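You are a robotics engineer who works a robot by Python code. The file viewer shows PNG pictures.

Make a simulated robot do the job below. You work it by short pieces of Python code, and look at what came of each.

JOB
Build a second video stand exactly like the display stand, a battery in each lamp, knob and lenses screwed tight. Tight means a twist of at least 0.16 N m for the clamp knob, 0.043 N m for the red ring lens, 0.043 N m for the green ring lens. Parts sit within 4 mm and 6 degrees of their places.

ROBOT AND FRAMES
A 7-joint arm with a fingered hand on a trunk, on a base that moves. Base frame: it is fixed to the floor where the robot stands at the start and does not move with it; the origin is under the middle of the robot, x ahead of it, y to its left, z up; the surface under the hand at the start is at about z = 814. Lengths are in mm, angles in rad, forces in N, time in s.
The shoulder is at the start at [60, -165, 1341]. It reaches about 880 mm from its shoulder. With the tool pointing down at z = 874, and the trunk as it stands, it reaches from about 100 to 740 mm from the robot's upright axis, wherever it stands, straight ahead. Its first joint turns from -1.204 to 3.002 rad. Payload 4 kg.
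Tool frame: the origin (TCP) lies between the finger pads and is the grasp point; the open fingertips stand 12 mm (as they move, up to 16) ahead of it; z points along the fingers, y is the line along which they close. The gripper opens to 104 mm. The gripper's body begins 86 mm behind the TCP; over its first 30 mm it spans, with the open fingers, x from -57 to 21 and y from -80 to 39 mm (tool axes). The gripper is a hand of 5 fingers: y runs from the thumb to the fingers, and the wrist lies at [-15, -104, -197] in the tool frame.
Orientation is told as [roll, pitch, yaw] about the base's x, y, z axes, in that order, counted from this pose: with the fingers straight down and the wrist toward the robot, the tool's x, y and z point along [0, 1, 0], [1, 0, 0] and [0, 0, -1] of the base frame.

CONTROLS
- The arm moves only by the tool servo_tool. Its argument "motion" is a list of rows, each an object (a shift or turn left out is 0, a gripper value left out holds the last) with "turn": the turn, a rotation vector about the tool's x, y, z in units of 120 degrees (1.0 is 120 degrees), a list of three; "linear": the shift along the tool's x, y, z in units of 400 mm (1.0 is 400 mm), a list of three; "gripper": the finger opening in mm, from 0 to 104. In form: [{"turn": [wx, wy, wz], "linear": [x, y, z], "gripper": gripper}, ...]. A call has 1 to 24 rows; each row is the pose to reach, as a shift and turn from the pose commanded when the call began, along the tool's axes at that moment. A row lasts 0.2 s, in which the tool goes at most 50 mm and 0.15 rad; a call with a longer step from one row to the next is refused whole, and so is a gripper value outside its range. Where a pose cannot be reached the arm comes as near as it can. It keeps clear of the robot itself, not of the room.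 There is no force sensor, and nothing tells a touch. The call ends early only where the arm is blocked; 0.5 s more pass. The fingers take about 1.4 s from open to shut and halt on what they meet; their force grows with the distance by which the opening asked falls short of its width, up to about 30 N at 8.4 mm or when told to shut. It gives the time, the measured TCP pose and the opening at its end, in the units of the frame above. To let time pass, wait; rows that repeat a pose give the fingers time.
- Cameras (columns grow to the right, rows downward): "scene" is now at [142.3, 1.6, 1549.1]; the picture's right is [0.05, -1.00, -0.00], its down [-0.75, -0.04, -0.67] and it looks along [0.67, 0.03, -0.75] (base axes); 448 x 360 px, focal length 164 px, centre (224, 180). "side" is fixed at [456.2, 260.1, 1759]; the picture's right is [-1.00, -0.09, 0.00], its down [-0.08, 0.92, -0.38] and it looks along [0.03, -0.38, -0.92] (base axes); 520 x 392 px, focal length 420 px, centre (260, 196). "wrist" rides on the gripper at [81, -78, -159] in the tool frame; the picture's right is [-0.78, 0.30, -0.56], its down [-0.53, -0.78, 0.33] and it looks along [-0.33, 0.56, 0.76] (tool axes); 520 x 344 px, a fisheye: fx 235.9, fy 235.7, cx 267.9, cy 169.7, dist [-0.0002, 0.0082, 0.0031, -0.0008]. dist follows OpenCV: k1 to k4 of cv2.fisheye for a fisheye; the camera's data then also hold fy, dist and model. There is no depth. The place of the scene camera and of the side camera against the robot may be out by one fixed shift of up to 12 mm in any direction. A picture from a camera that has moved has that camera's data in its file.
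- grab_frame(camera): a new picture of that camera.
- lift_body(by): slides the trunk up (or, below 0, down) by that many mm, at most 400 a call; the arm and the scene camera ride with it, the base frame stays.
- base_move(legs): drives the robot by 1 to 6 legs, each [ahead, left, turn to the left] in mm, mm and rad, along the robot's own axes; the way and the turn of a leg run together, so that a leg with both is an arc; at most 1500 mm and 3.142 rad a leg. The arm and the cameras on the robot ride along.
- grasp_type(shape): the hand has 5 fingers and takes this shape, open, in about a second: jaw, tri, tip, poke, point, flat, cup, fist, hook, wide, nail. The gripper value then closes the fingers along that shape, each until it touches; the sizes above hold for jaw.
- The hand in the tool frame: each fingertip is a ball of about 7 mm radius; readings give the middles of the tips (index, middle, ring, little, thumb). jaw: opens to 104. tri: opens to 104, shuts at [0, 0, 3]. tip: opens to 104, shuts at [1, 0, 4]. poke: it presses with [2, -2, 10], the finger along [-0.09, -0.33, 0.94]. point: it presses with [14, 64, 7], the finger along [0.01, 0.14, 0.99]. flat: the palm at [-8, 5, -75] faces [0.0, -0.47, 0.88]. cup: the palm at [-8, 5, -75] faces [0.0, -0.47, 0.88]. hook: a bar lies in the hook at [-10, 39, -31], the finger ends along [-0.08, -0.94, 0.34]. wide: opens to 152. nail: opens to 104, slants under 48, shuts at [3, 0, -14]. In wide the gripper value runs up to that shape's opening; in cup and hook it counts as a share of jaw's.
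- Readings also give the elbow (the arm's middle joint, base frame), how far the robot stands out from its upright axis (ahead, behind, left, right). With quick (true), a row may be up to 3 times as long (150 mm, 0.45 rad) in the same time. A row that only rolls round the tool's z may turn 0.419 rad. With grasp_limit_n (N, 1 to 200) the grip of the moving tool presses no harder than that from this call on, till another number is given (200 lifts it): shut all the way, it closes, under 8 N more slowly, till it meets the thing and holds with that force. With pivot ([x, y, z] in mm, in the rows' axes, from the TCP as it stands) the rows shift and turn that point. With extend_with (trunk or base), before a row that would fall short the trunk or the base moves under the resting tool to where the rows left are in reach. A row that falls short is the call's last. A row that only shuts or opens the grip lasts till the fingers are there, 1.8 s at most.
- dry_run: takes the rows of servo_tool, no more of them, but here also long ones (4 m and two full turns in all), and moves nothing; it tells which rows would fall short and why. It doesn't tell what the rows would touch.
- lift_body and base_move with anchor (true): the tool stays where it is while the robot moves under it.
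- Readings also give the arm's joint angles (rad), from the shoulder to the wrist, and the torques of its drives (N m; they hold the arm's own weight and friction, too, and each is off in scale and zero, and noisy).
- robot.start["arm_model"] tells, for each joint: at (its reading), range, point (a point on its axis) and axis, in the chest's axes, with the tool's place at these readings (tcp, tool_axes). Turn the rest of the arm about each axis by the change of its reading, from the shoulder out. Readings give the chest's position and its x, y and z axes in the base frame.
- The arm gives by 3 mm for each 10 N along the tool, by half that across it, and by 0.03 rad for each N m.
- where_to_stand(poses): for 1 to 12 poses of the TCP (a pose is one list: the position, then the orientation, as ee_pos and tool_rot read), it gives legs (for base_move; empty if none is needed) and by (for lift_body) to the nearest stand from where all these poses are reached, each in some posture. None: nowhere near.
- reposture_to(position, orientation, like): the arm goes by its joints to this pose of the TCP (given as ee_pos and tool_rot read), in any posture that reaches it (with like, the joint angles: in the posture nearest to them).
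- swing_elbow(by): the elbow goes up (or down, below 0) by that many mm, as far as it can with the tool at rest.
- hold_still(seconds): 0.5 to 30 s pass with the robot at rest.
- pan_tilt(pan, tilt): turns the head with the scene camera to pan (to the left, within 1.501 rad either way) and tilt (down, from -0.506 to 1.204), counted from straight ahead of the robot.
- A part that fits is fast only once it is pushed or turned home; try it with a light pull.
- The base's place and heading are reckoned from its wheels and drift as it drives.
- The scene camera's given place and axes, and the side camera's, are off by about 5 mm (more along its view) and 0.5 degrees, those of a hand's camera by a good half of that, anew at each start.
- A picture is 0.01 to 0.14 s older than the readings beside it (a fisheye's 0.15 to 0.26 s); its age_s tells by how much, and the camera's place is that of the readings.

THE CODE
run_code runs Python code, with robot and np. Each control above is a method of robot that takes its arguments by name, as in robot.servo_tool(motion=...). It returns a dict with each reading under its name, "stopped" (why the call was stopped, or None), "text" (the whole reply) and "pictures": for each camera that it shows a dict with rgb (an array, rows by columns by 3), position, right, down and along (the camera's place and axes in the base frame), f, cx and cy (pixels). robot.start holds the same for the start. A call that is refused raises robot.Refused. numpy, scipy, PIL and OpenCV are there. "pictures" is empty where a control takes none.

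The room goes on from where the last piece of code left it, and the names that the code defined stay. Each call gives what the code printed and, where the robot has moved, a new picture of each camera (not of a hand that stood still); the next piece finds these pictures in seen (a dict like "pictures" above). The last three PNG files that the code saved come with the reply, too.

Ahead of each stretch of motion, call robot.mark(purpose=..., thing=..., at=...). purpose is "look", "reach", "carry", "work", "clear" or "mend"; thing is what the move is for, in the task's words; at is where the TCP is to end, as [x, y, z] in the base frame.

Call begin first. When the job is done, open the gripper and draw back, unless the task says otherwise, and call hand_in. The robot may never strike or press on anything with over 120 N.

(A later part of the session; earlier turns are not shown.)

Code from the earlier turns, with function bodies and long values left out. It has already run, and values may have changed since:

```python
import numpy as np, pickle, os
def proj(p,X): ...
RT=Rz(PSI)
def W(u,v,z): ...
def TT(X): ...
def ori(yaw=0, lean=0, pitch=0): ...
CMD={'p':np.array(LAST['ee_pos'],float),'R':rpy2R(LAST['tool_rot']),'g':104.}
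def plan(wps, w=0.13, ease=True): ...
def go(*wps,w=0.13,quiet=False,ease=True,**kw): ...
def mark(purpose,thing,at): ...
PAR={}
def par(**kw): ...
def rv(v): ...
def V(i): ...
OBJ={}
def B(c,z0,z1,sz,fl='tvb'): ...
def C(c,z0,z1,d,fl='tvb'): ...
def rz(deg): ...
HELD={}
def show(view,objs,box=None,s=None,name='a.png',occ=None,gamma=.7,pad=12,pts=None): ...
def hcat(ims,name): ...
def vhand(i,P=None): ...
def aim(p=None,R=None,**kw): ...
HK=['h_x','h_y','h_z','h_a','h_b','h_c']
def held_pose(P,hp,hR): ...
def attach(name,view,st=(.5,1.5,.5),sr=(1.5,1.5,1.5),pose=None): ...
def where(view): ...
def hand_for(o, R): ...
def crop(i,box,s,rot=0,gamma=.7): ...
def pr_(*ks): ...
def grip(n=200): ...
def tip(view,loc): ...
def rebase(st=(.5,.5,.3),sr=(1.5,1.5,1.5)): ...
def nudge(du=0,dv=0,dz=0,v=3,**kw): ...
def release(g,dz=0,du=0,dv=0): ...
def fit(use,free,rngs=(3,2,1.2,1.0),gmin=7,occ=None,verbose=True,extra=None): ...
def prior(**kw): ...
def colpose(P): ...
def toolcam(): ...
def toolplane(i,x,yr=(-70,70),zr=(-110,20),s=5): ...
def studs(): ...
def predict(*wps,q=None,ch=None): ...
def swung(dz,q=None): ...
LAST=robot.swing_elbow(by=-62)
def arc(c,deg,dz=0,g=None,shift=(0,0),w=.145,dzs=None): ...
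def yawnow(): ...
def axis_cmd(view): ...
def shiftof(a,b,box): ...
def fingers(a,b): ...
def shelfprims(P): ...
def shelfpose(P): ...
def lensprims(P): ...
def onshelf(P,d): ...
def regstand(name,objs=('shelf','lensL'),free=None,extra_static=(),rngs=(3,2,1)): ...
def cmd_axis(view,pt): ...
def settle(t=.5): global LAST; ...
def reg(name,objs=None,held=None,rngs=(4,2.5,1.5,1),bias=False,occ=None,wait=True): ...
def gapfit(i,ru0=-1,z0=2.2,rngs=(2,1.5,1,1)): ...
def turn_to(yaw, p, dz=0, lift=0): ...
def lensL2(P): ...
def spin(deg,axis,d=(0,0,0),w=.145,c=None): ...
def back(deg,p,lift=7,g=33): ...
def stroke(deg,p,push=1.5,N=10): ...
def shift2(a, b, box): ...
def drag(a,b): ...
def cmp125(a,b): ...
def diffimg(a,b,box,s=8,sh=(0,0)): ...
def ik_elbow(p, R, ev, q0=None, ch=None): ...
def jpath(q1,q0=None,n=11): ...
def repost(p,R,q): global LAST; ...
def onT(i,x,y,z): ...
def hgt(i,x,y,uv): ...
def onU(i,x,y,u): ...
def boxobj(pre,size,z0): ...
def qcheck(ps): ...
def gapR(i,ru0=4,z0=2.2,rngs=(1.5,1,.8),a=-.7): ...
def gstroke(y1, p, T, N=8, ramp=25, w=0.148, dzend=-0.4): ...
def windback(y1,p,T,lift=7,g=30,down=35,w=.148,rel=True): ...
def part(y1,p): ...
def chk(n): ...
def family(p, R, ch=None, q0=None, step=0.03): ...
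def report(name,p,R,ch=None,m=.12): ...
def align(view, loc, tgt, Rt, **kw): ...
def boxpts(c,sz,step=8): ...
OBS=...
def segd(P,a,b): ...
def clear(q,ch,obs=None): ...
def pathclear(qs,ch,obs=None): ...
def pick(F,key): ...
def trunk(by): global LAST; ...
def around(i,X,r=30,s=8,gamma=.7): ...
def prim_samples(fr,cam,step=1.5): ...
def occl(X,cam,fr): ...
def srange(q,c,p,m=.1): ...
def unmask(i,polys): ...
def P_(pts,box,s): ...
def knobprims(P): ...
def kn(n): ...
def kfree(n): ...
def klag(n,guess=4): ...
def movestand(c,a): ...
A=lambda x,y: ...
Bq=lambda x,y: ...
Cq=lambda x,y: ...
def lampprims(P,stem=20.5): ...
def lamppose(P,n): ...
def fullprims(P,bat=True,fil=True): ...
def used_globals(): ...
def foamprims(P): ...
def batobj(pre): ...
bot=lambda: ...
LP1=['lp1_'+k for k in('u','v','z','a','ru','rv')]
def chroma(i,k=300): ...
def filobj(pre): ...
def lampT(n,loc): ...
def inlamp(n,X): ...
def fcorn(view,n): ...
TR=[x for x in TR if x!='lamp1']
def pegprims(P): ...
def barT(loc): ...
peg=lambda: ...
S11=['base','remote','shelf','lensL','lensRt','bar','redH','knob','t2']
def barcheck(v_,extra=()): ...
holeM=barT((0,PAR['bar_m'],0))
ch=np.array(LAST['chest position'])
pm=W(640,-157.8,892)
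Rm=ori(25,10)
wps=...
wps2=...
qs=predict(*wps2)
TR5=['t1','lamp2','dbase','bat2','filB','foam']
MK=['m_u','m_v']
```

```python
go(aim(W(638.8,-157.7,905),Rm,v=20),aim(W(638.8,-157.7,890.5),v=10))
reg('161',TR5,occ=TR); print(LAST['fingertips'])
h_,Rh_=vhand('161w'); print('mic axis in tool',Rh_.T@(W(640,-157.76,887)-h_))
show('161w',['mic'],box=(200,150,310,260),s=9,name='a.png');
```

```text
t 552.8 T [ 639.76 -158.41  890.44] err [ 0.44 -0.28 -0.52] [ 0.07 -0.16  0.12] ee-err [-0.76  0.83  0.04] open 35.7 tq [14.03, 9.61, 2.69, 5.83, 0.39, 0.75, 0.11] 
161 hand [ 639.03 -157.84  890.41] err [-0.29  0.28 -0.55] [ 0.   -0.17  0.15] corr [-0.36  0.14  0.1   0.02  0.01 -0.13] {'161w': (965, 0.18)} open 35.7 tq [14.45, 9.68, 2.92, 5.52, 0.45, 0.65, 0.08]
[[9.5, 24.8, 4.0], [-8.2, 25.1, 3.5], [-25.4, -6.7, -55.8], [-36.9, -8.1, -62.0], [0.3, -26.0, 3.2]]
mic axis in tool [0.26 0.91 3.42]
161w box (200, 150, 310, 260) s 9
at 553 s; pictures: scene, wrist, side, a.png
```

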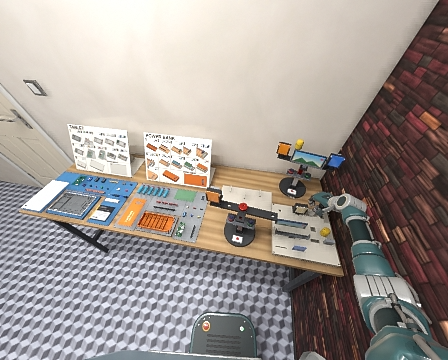

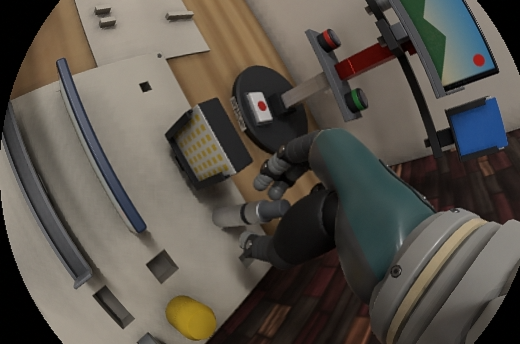

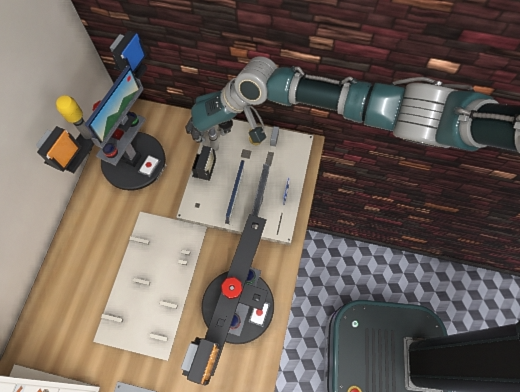

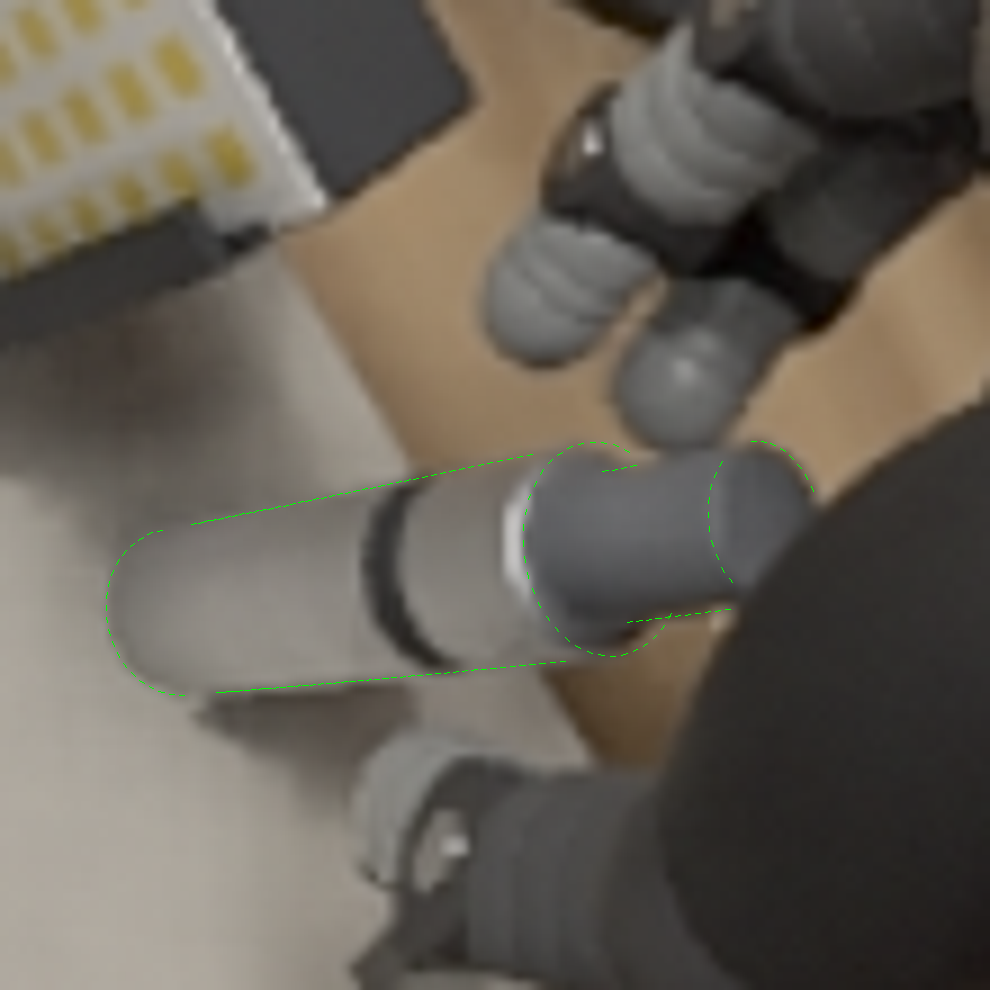

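```python
grip(15)
par(m_ru=(0,2),m_rv=(0,2),m_a=(.15,3),m_z=(822.55,.3),m_L=(73.5,1),m_t=(94.3,.5))
par(mp_L=(16.9,.6),mp_W=(9.85,.2))
OBJ['mic']=lambda P:((P.m_u,P.m_v,P.m_z),rv(np.radians([P.m_ru,P.m_rv,P.m_a])),[C((0,0),0,P.m_L,P.m_D,'vb'),C((0,0),P.m_L,P.m_t,P.m_d,'tv'),B((0,0),-P.mp_L,0,(P.mp_W,P.mp_W),'vb')])
reg('162',TR5,occ=TR)
attach('mic','162w',st=(1.5,1.5,.6),sr=(2,2,4))
mark('carry','microphone',W(494.4,261.5,1092))
go(dict(p=CMD['p']+W(0,0,19),v=8),dict(p=CMD['p']+W(0,0,45),v=20))
TR=[x for x in TR if x!='mic']
reg('163',TR5,held='mic',occ=TR+['mic'])
fit({'163w':['mic'],'163s':['mic']},HK,rngs=(3,2,1.2,1),gmin=5); where('163w')
hcat([show('163w',['mic'],box=(195,175,300,250),s=8,name=None),crop('163w',(195,195,235,235),15)],'a.png')
hcat([show('163s',['mic'],s=14,name=None)],'b.png')
```

```text
t 555.3 T [ 638.81 -158.93  891.8 ] err [-0.51 -0.8   0.84] [ 0.09 -0.2   0.12] ee-err [0.94 0.16 1.24] open 13.2 tq [14.07, 10.42, 3.02, 5.85, 0.38, 0.69, 0.07] 
[[8.8, 14.7, 3.6], [-9.2, 13.0, 2.9], [-25.3, -7.9, -63.5], [-36.5, -6.3, -68.4], [0.7, -12.2, 3.0]]
162 hand [ 639.33 -157.96  891.99] err [0.01 0.17 1.03] [ 0.05 -0.19  0.14] corr [-0.38 -0.54 -0.22  0.04  0.02 -0.11] {'162w': (963, 0.18)} open 13.2 tq [14.43, 10.26, 3.03, 5.61, 0.44, 0.73, 0.05]
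in hand [11.82  0.54 68.43]
t 557.4 T [ 639.35 -159.24  937.7 ] err [ 0.03 -1.11  1.74] [-0.02 -0.28  0.13] ee-err [-0.74 -0.07  2.14] open 13.2 tq [14.73, 10.01, 3.74, 5.39, 0.52, 0.76, 0.03] 
163 hand [ 638.65 -158.45  937.18] err [-0.67 -0.32  1.22] [-0.03 -0.18  0.18] corr [-0.53  0.12  0.34  0.01 -0.02 -0.16] {'163w': (963, 0.15)} open 13.2 tq [14.26, 10.19, 3.54, 5.6, 0.46, 0.76, 0.07]
h_x=-2.17(0.22) h_y=0.52(0.20) h_z=-0.18(0.46) h_a=-2.60(0.19) h_b=-0.56(0.26) h_c=0.77(1.97)
{'163w': (103, 0.24), '163s': (66, 0.29)}
held at [ 640.64 -160.03  868.29] rot [-2.67 -0.56  0.95]
163w box (195, 175, 300, 250) s 8
163s box (194, 103, 229, 154) s 14
at 558 s; pictures: scene, wrist, side, a.png, b.png
```

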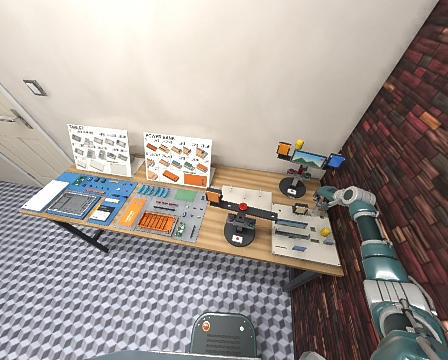

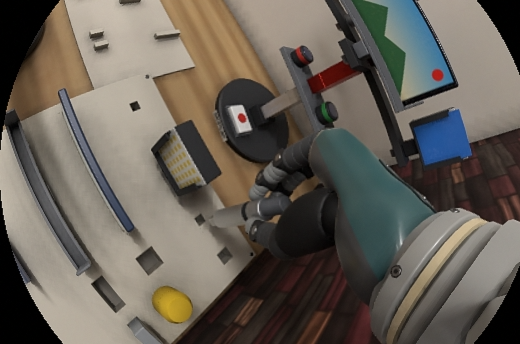

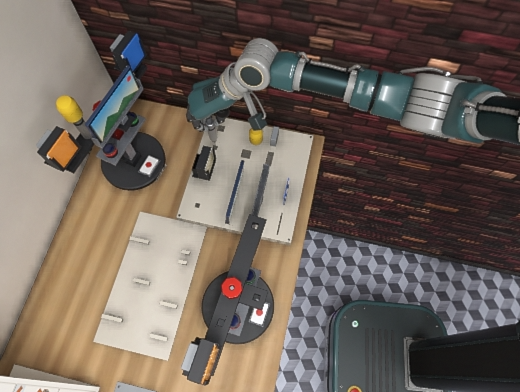

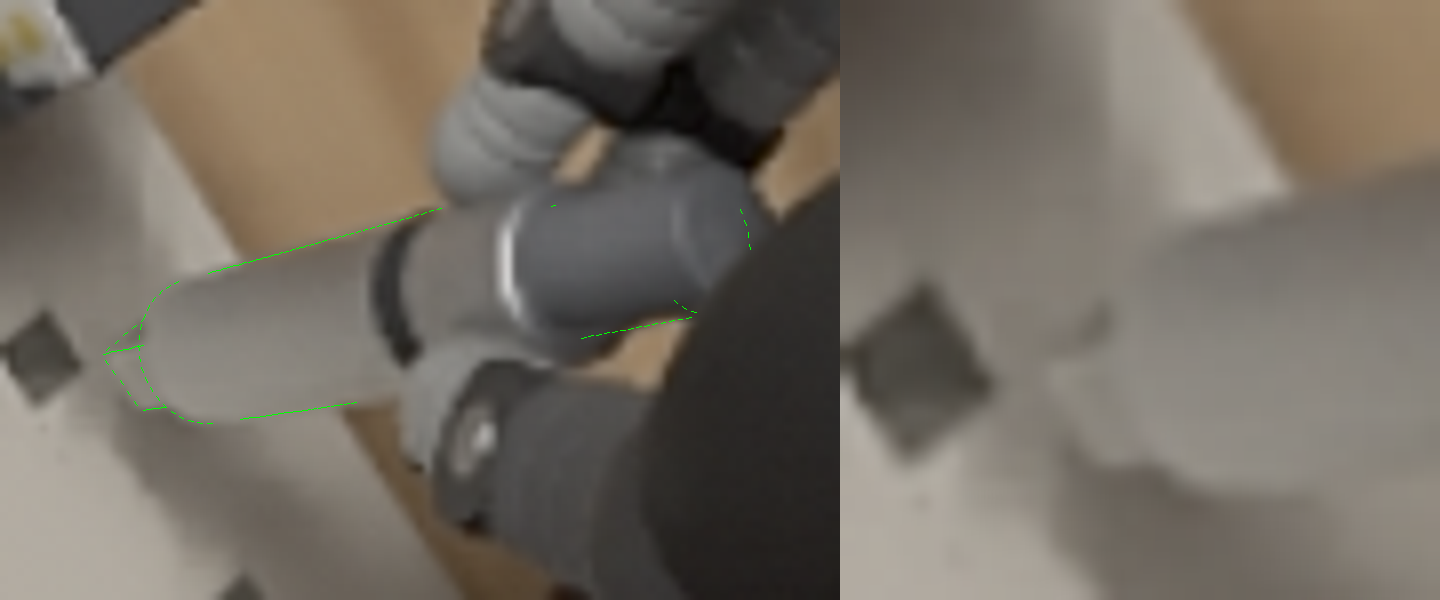

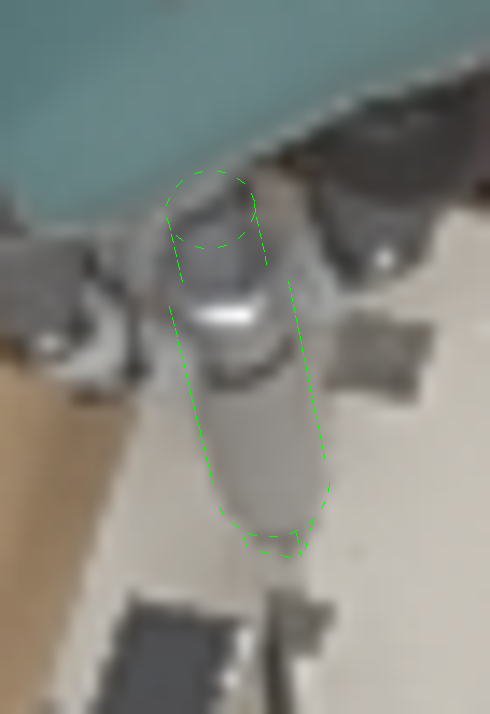

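```python
a_=hgt('161w',200+365/9,150+570/9,(640-9.8*.94*0-9.8*0.0,-157.76)); 
c_=TT(V('161w')['position']); d_=(c_[:2]-[640,-157.76]); d_/=np.linalg.norm(d_); pt_=np.array([640,-157.76])+9.9*d_
z1=hgt('161w',200+363/9,150+570/9,pt_)[2]-822.55; z2=hgt('161w',200+400/9,150+568/9,pt_)[2]-822.55; print(z1,z2)
par(m_r1=(z1,2),m_r2=(z2,2),m_rD=(19.9,.4),m_L=(72,1.5),m_D=(19.64,.3),m_d=(13.8,.3),m_ru=(0,.01),m_rv=(0,.01))
OBJ['mic']=lambda P:((P.m_u,P.m_v,P.m_z),rv(np.radians([P.m_ru,P.m_rv,P.m_a])),[C((0,0),0,P.m_L,P.m_D,'vb'),C((0,0),P.m_L+2,P.m_t,P.m_d,'tv'),B((0,0),-P.mp_L,0,(P.mp_W,P.mp_W),'vb'),C((0,0),P.m_r1,P.m_r1+.1,P.m_rD,'bs'),C((0,0),P.m_r2,P.m_r2+.1,P.m_rD,'bs')])
fit({'160w':['mic'],'161w':['mic'],'128w':['mic'],'129w':['mic'],'131w':['mic'],'102w':['mic']},['m_r1','m_r2','m_rD','m_t','m_D','m_d','m_u','m_v'],rngs=(1.5,1),occ=TR)
MU=[[(238,198),(258,200),(262,215),(240,222)],[(262,197),(290,195),(292,205),(281,214),(266,217)]]
unmask('163w',MU)
fit({'163w':['mic'],'163s':['mic']},HK,rngs=(2,1.2,1),gmin=5); where('163w')
hcat([show('163w',['mic'],box=(195,175,300,250),s=8,name=None),show('161w',['mic'],box=(200,175,300,250),s=8,name=None)],'a.png')
```

```text
50.950000000000045 56.75
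m_r1=50.82(0.14) m_r2=56.45(0.13) m_rD=19.92(0.16) m_t=94.33(0.09) m_D=19.81(0.10) m_d=13.92(0.10) m_u=640.16(0.04) m_v=-157.90(0.04)
{'160w': (162, 0.2), '161w': (164, 0.22), '128w': (147, 0.14), '129w': (158, 0.1), '131w': (143, 0.13), '102w': (217, 0.18)}
h_x=-1.93(0.22) h_y=0.29(0.20) h_z=0.03(0.43) h_a=-3.06(0.16) h_b=-1.42(0.23) h_c=0.99(1.95)
{'163w': (144, 0.26), '163s': (81, 0.41)}
held at [ 640.34 -159.94  868.05] rot [-3.13 -1.42  1.18]
163w box (195, 175, 300, 250) s 8
161w box (200, 175, 300, 250) s 8
at 558 s; pictures: a.png
```

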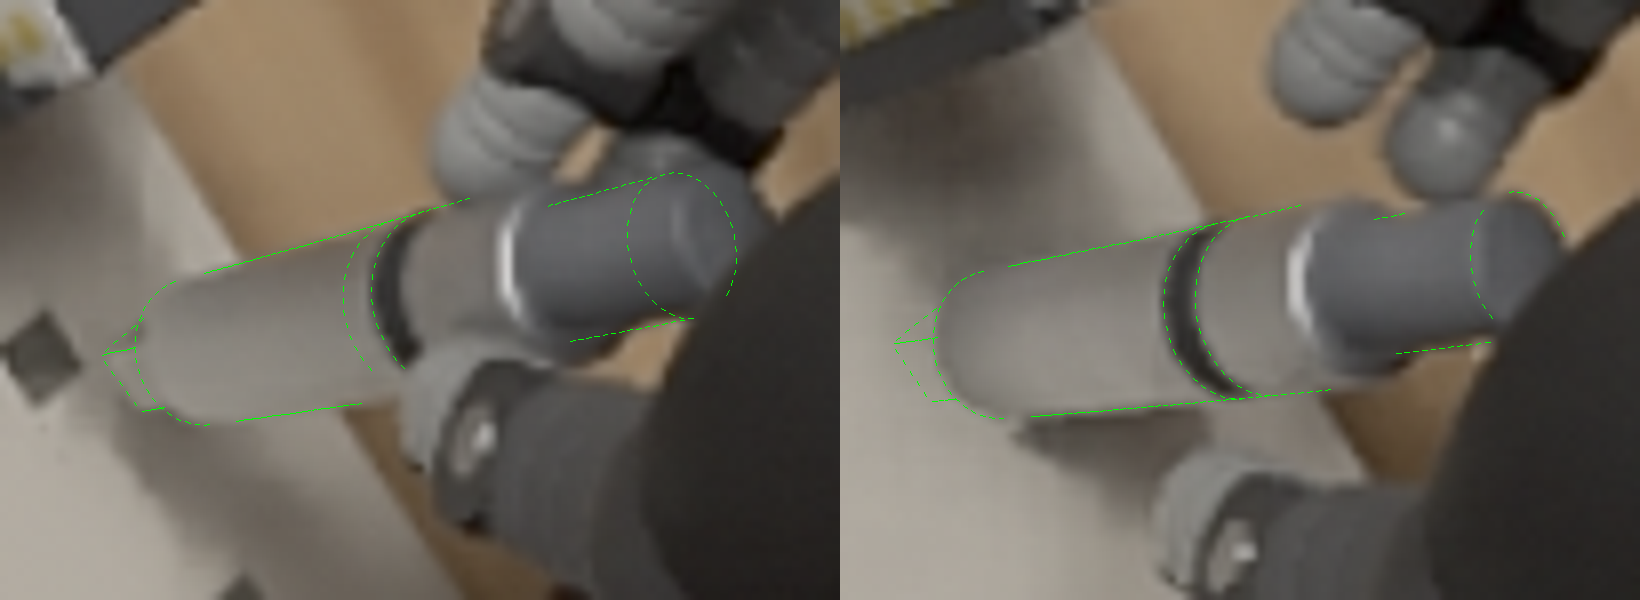

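```python
from scipy.optimize import least_squares as LSQ
def micpts(x,view):
    P=dict(PAR); P.update(zip(HK,x)); o_,R_=held_pose(P,*vhand(view)); c_=TT(V(view)['position']); d_=R_.T@(c_-o_); d_=d_[:2]/np.linalg.norm(d_[:2])
    X=[o_+R_@np.r_[d_*D_/2,z_] for D_,z_ in((PAR['m_d'],PAR['m_t']),(PAR['m_rD'],PAR['m_r1']),(PAR['m_D'],0))]
    return proj(V(view),np.array(X)@RT.T)
obs_=np.array([(279.4,205.5),(241.5,212.0),(212.5,218.3)])
par(h_x=(0,3),h_y=(0,3),h_z=(0,2),h_a=(0,6),h_b=(0,6),h_c=(0,4))
r_=LSQ(lambda x:np.r_[((micpts(x,'163w')-obs_)/[.3,1.5]).ravel(),x/[3,3,2,6,6,4]],np.zeros(6)); print(r_.x,r_.fun[:6])
PAR.update(zip(HK,map(float,r_.x)))
fit({'163w':['mic']},HK,rngs=(2,1.2,1),gmin=5); where('163w')
fit({'163w':['mic'],'163s':['mic']},HK,rngs=(1.2,1),gmin=5); where('163w')
hcat([show('163w',['mic'],box=(195,175,300,250),s=8,name=None),show('163s',['mic'],s=12,name=None)],'a.png')
hcat([crop('161w',(200,175,300,250),8),crop('162w',(200,175,300,250),8)],'b.png')
```

```text
[-1.08  2.39 -0.2  -0.79  0.89  0.  ] [ 0.15 -0.24 -0.26  0.56  0.04 -0.04]
h_x=-2.26(0.31) h_y=0.40(0.35) h_z=-1.54(1.04) h_a=-2.01(0.19) h_b=0.88(0.30) h_c=-0.13(2.12)
{'163w': (161, 0.2)}
held at [ 640.47 -159.95  869.64] rot [-2.08  0.88  0.06]
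h_x=-1.96(0.20) h_y=0.00(0.19) h_z=-3.02(0.48) h_a=-2.13(0.16) h_b=0.48(0.21) h_c=0.37(2.03)
{'163w': (159, 0.19), '163s': (80, 0.27)}
held at [ 639.87 -159.62  871.05] rot [-2.2   0.48  0.56]
163w box (195, 175, 300, 250) s 8
163s box (193, 102, 229, 154) s 12
at 558 s; pictures: a.png, b.png
```

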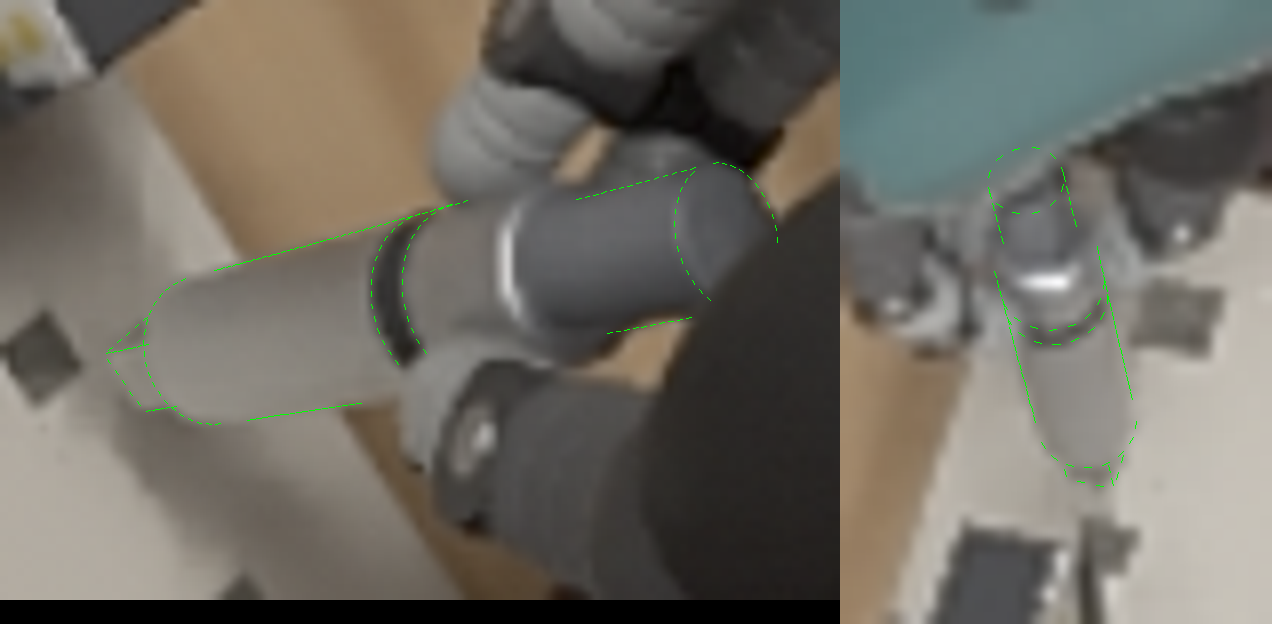

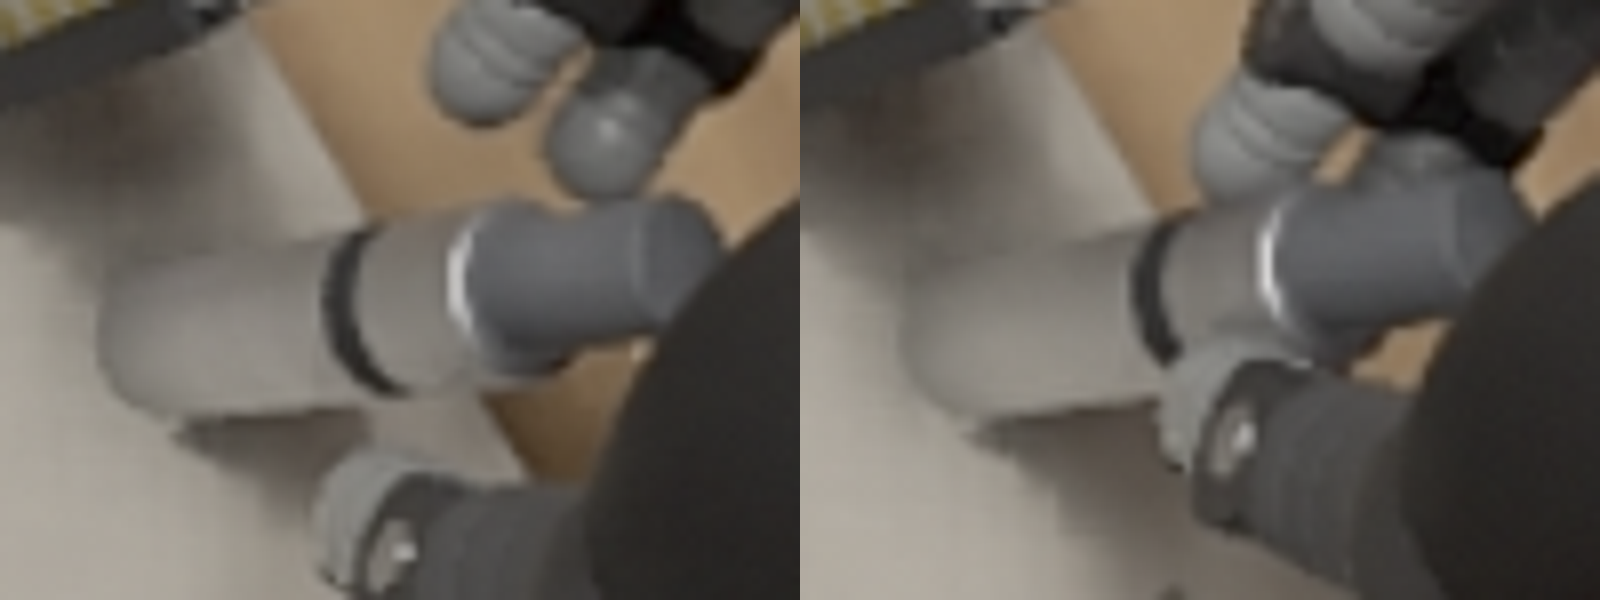

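```python
mpeg=lambda:(0,0,-PAR['mp_L'])
holeM=barT((0,PAR['bar_m'],0)); Rl=rz(PAR['bar_a'])
pb,Rb=hand_for(holeM+[0,0,8+PAR['mp_L']],Rl); print(TT(pb))
wps=[dict(p=W(635,-110,1010),b=40),dict(p=W(615,80,1110),b=60),dict(p=pb+W(28,-22,20),R=Rb,b=22),dict(p=pb,v=20)]
qs=predict(*wps); pathclear(qs,np.array(LAST['chest position']))
go(*wps)
S13=S11+['lamp1','t1']
reg('164',S13,held='mic',occ=S13+['mic'],bias=True); unmask('164w',MU)
show('164w',S13+['mic'],box=(0,0,520,344),s=2,name='b.png')
fit({'164w':['mic'],'163w':['mic'],'163s':['mic']},HK,rngs=(1.5,1),gmin=5,occ=['lamp1']); where('164w'); print(tip('164w',mpeg())-holeM, LAST['joint angles'])
hcat([show('164w',['mic','bar'],box=(190,180,300,250),s=8,name=None,occ=['lamp1']),crop('164w',(190,198,230,238),14,gamma=.55)],'a.png')
```

```text
[ 492.5   260.34 1115.  ]
end q [ 0.49  0.15 -0.63  2.01  0.02 -1.75  0.41] elbow [ 242.96   22.18 1117.99] min elbow v -150.0 min wrist v -173.0 limit margins [1.54 0.55 1.93 0.51 2.04 0.25 2.4 ]
clearance upper,fore,wrist,hand,cam [178. 178. 171.  70. 139.] at [12 11 14 14  1] of 15
t 562.0 T [ 492.8   259.54 1114.86] err [ 0.3  -0.8  -0.14] [-0.05  0.09  0.33] ee-err [-0.87 -0.82 -0.5 ] open 13.0 tq [13.92, -0.71, 2.93, 4.78, -0.46, 0.72, 0.09] 
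164 hand [ 492.64  259.25 1114.29] err [ 0.14 -1.1  -0.71] [-0.1   0.14  0.34] corr [ 0.13 -0.05  0.69 -0.03  0.   -0.04] {'164w': (1419, 0.16)} open 13.0 tq [14.31, -0.78, 2.96, 4.76, -0.41, 0.63, 0.08]
164w box (0, 0, 520, 344) s 2
h_x=-2.06(0.15) h_y=-0.09(0.16) h_z=-3.00(0.42) h_a=-2.32(0.11) h_b=0.36(0.15) h_c=-0.29(1.61)
{'164w': (169, 0.18), '163w': (164, 0.2), '163s': (83, 0.32)}
held at [ 494.31  260.21 1048.16] rot [-0.3   0.04 -5.39]
[-0.1  -1.41  7.27] [0.552, 0.237, -0.707, 2.018, 0.103, -1.752, 0.508]
164w box (190, 180, 300, 250) s 8
at 563 s; pictures: scene, wrist, side, b.png, a.png
```

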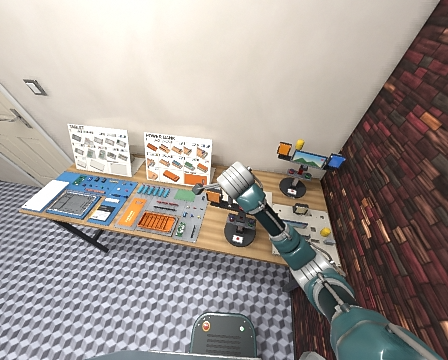

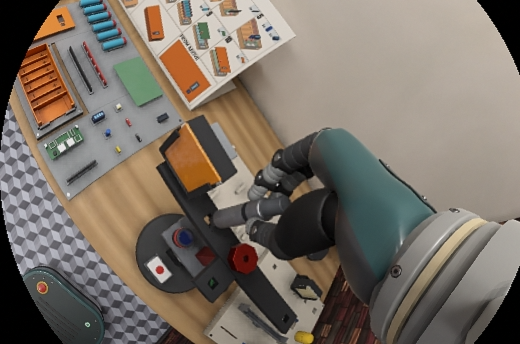

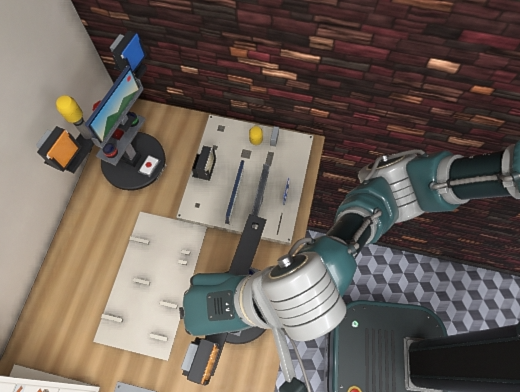

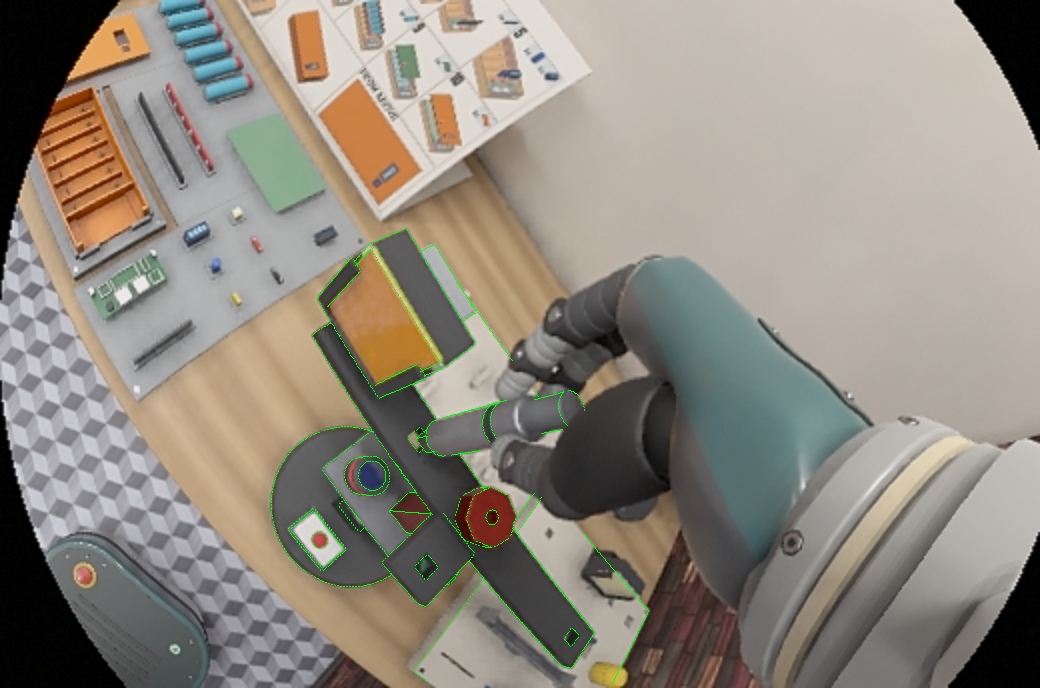

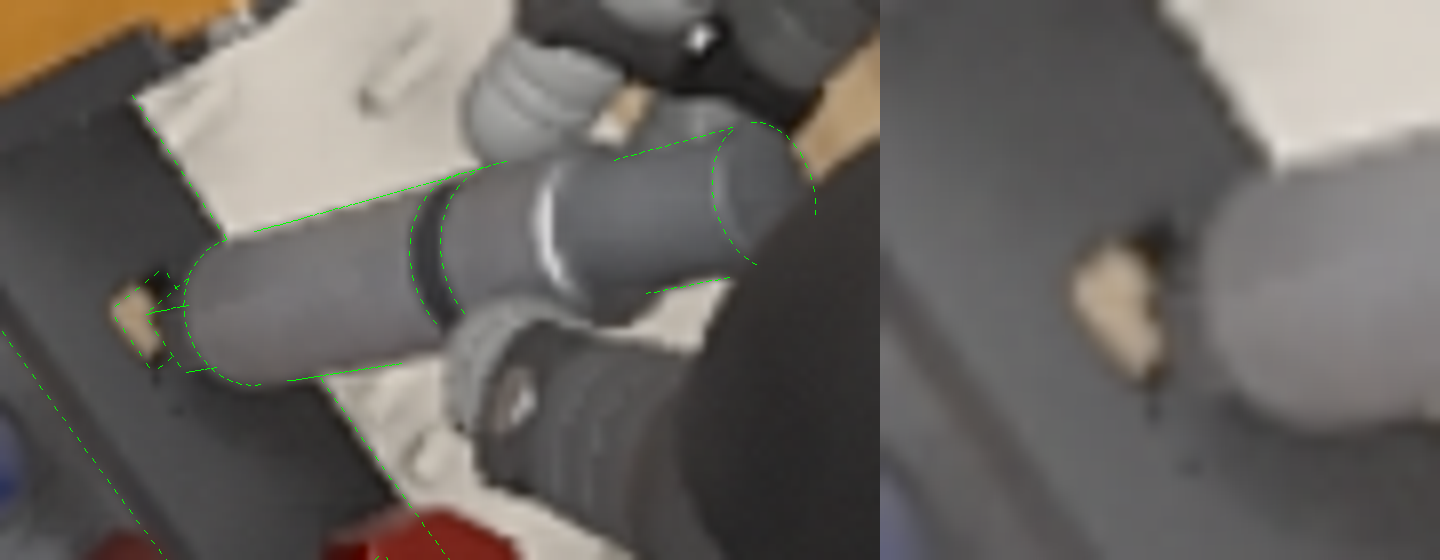

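```python
go(align('164w',mpeg(),holeM+[0,0,2.5],Rl,v=3))
reg('165',S13,held='mic',occ=S13+['mic']); unmask('165w',MU)
fit({'165w':['mic'],'164w':['mic'],'163w':['mic'],'163s':['mic']},HK,rngs=(1,1),gmin=5,occ=['lamp1']); where('165w'); print(tip('165w',mpeg())-holeM)
hcat([show('165w',['mic','bar'],box=(195,200,235,240),s=17,name=None,occ=['lamp1']),crop('165w',(195,200,235,240),17,gamma=.55)],'a.png')
```

```text
shift [ 0.1   1.41 -4.77] rot [ 0.3  -0.06  0.32]
t 563.3 T [ 491.08  261.48 1109.87] err [-1.45  0.17 -0.36] [0.12 0.32 0.02] ee-err [0.5  0.52 0.17] open 13.0 tq [14.21, -0.74, 3.14, 4.62, -0.32, 0.76, 0.02] 
165 hand [ 492.07  260.78 1109.82] err [-0.46 -0.53 -0.4 ] [ 0.11  0.33 -0.04] corr [ 0.27  0.69  0.21 -0.01 -0.03  0.02] {'165w': (1436, 0.15)} open 13.0 tq [14.02, -0.87, 2.9, 5.12, -0.41, 0.68, 0.08]
h_x=-2.13(0.13) h_y=-0.09(0.14) h_z=-3.00(0.39) h_a=-2.39(0.09) h_b=0.29(0.14) h_c=-0.36(1.44)
{'165w': (172, 0.17), '164w': (169, 0.18), '163w': (166, 0.2), '163s': (82, 0.31)}
held at [ 493.61  262.26 1043.72] rot [ 0.12  0.13 -5.53]
[-0.83  0.77  2.83]
165w box (195, 200, 235, 240) s 17
at 564 s; pictures: scene, wrist, side, a.png
```

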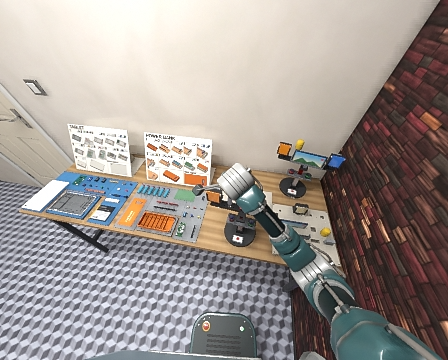

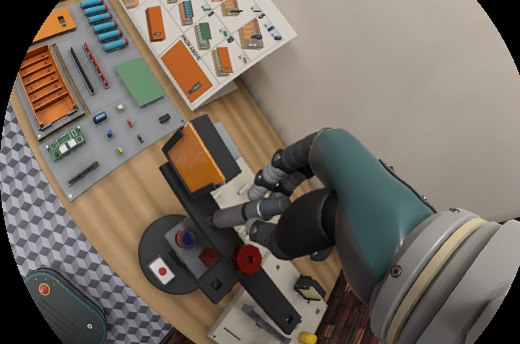

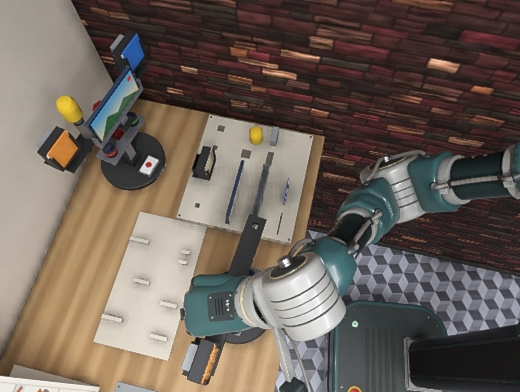

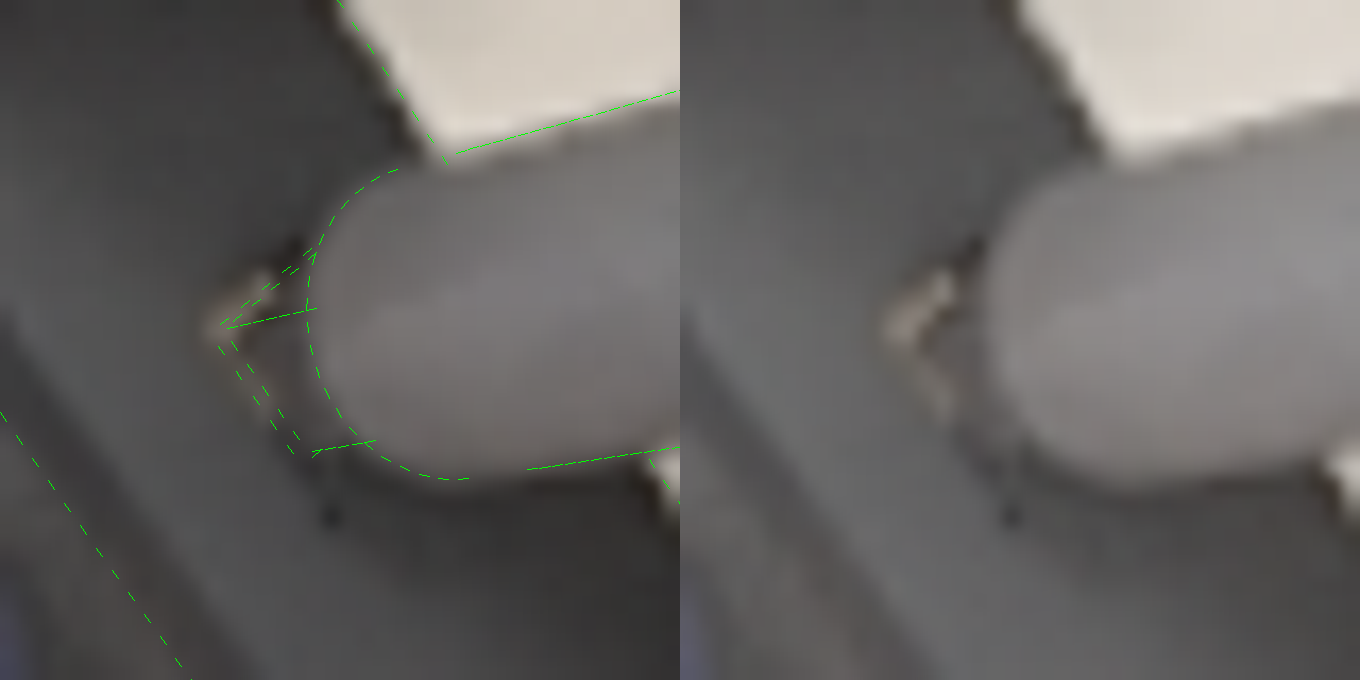

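```python
p1=CMD['p']+W(.8,-.6,-.8)
go(dict(p=p1,v=1.5),dict(p=p1-[0,0,4.7],v=1.5))
reg('166',S13,held='mic',occ=S13+['mic']); unmask('166w',MU)
print(tip('166w',mpeg())-holeM,shift2('165w','166w',(232,200,256,222)),shift2('165w','166w',(270,196,288,212)))
hcat([show('166w',['mic','bar'],box=(195,190,295,245),s=8,name=None,occ=['lamp1']),crop('166w',(195,200,235,240),17,gamma=.55)],'a.png')
```

```text
t 565.0 T [ 493.1   261.32 1107.58] err [-0.22  0.61  2.86] [ 0.32  0.03 -0.05] ee-err [-0.69  0.26  3.57] open 11.7 tq [11.17, 0.15, 1.99, 2.76, 0.05, 0.13, 0.01] 
166 hand [ 493.31  260.53 1107.85] err [-0.02 -0.18  3.12] [ 0.3   0.09 -0.02] corr [0.39 0.43 0.29 0.06 0.01 0.02] {'166w': (1421, 0.14)} open 11.7 tq [11.38, -0.37, 1.97, 2.86, 0.0, 0.18, 0.06]
[0.77 0.79 0.87] (array([-0.21, -0.16]), 0.98) (array([-0.55,  0.8 ]), 0.93)
166w box (195, 190, 295, 245) s 8
at 565 s; pictures: scene, wrist, side, a.png
```

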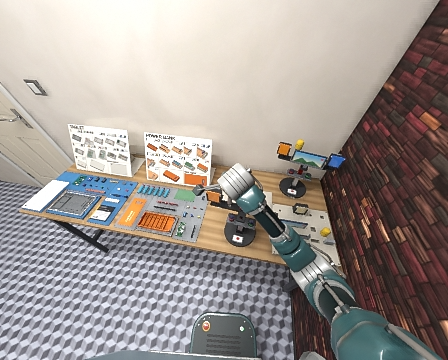

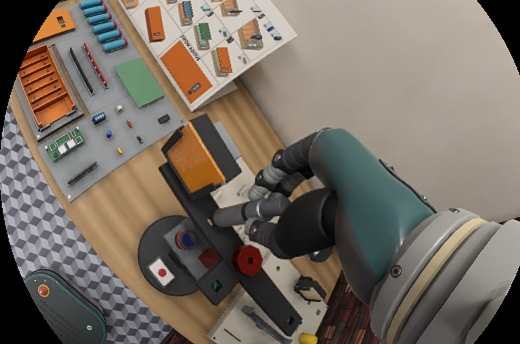

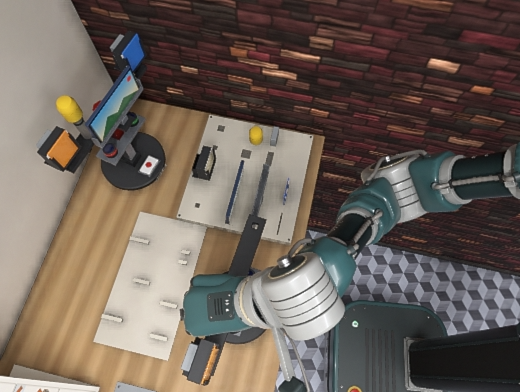

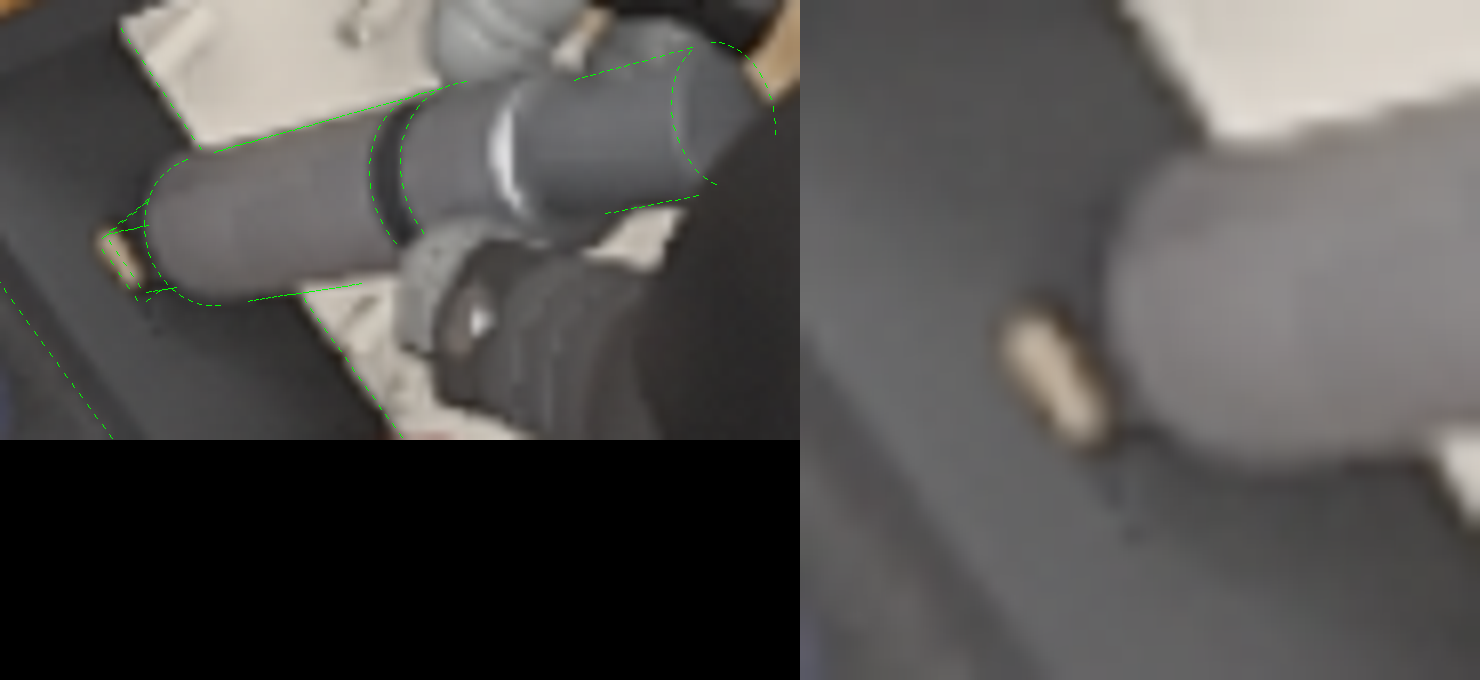

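```python
fit({'166w':['mic']},HK,rngs=(2,1.5,1),gmin=5,occ=['lamp1'],extra=lambda P:[((lambda o,R_:(o+R_@np.array(mpeg()))[2])(*held_pose(P,*vhand('166w')))-holeM[2]+.3)/.2]); where('166w'); print(tip('166w',mpeg())-holeM)
hz0=PAR['h_z']; prior(h_z=(hz0,.3))
mark('mend','microphone',CMD['p']+[0,0,4.5])
nudge(dz=4.6,v=3)
reg('167',S13,held='mic',occ=S13+['mic']); unmask('167w',MU)
fit({'167w':['mic']},HK,rngs=(2,1.2,1),gmin=5,occ=['lamp1']); where('167w'); print(tip('167w',mpeg())-holeM)
hcat([show('167w',['mic','bar'],box=(195,190,295,245),s=8,name=None,occ=['lamp1']),crop('167w',(195,200,235,240),17,gamma=.55)],'a.png')
```

```text
h_x=-2.24(0.17) h_y=1.49(0.15) h_z=-1.76(0.21) h_a=-1.56(0.14) h_b=-0.62(0.16) h_c=-2.77(2.67)
{'166w': (158, 0.16)}
held at [ 496.74  262.52 1040.58] rot [ 1.12 -0.99 -7.93]
[ 2.66  1.29 -0.3 ]
t 566.3 T [ 493.16  260.45 1109.  ] err [-0.17 -0.26 -0.32] [ 0.14  0.34 -0.07] ee-err [ 0.31 -0.41 -0.43] open 11.6 tq [13.74, -0.69, 2.79, 5.28, -0.48, 0.68, 0.09] 
167 hand [ 493.19  260.07 1108.96] err [-0.13 -0.64 -0.37] [ 0.11  0.38 -0.03] corr [-0.24  0.37 -0.04  0.03 -0.05 -0.02] {'167w': (1434, 0.16)} open 11.6 tq [14.49, -0.86, 2.98, 5.11, -0.43, 0.67, 0.08]
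h_x=-1.68(0.17) h_y=1.61(0.16) h_z=-1.78(0.29) h_a=-1.25(0.15) h_b=-0.82(0.16) h_c=-2.67(2.53)
{'167w': (165, 0.16)}
held at [ 496.2   262.4  1041.62] rot [ 1.22 -0.92 -7.85]
[2.1  1.21 0.73]
167w box (195, 190, 295, 245) s 8
at 567 s; pictures: scene, wrist, side, a.png
```

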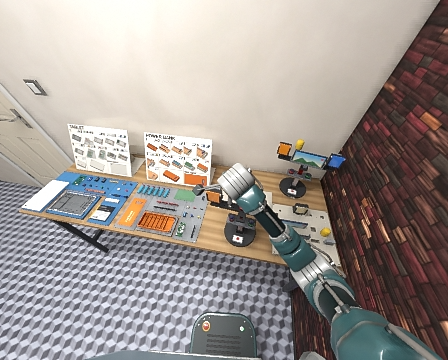

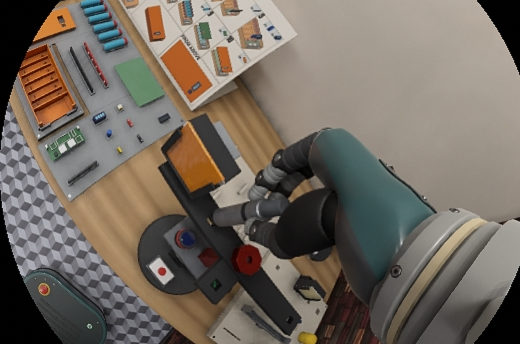

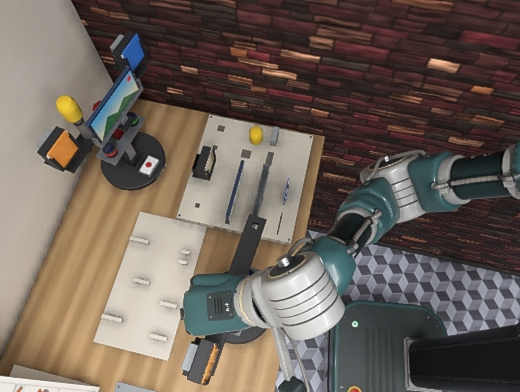

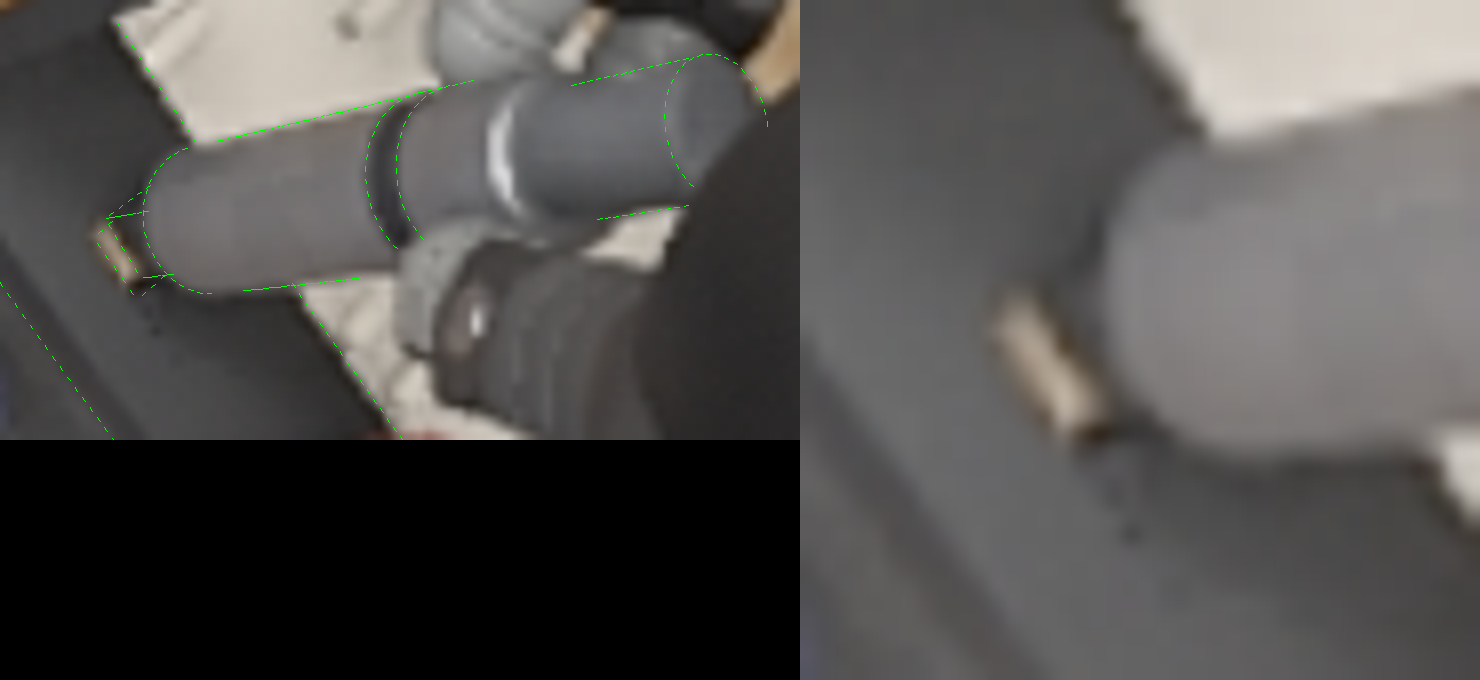

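```python
go(align('167w',mpeg(),holeM+[0,0,1.3],rz(-6.2),v=2))
reg('168',S13,held='mic',occ=S13+['mic']); unmask('168w',MU)
fit({'167w':['mic'],'168w':['mic']},HK,rngs=(1.2,1),gmin=5,occ=['lamp1']); where('168w'); print(tip('168w',mpeg())-holeM,shift2('167w','168w',(232,200,256,222)))
hcat([show('168w',['mic','bar'],box=(195,200,235,240),s=17,name=None,occ=['lamp1']),crop('168w',(195,200,235,240),17,gamma=.55)],'a.png')
```

```text
shift [-2.1  -1.21  0.57] rot [-1.17  0.99  1.65]
t 567.3 T [ 492.74  261.36 1109.2 ] err [ 0.    0.21 -0.77] [-0.17 -0.04  0.02] ee-err [-0.56  0.27 -0.28] open 11.6 tq [14.83, -1.33, 2.9, 5.11, -0.48, 0.58, 0.04] 
168 hand [ 492.65  260.87 1110.02] err [-0.09 -0.28  0.04] [-0.11 -0.01 -0.02] corr [ 0.88 -0.03 -0.07  0.02 -0.02 -0.01] {'168w': (1404, 0.14)} open 11.6 tq [13.92, -0.67, 3.04, 4.55, -0.44, 0.71, 0.08]
h_x=-1.68(0.13) h_y=1.60(0.13) h_z=-1.80(0.28) h_a=-1.25(0.10) h_b=-0.84(0.12) h_c=-3.88(1.83)
{'167w': (167, 0.16), '168w': (168, 0.18)}
held at [ 494.9   261.64 1042.63] rot [-0.19 -0.42 -7.39]
[0.63 0.05 1.74] (array([-0.01, -0.  ]), 1.0)
168w box (195, 200, 235, 240) s 17
at 568 s; pictures: scene, wrist, side, a.png
```

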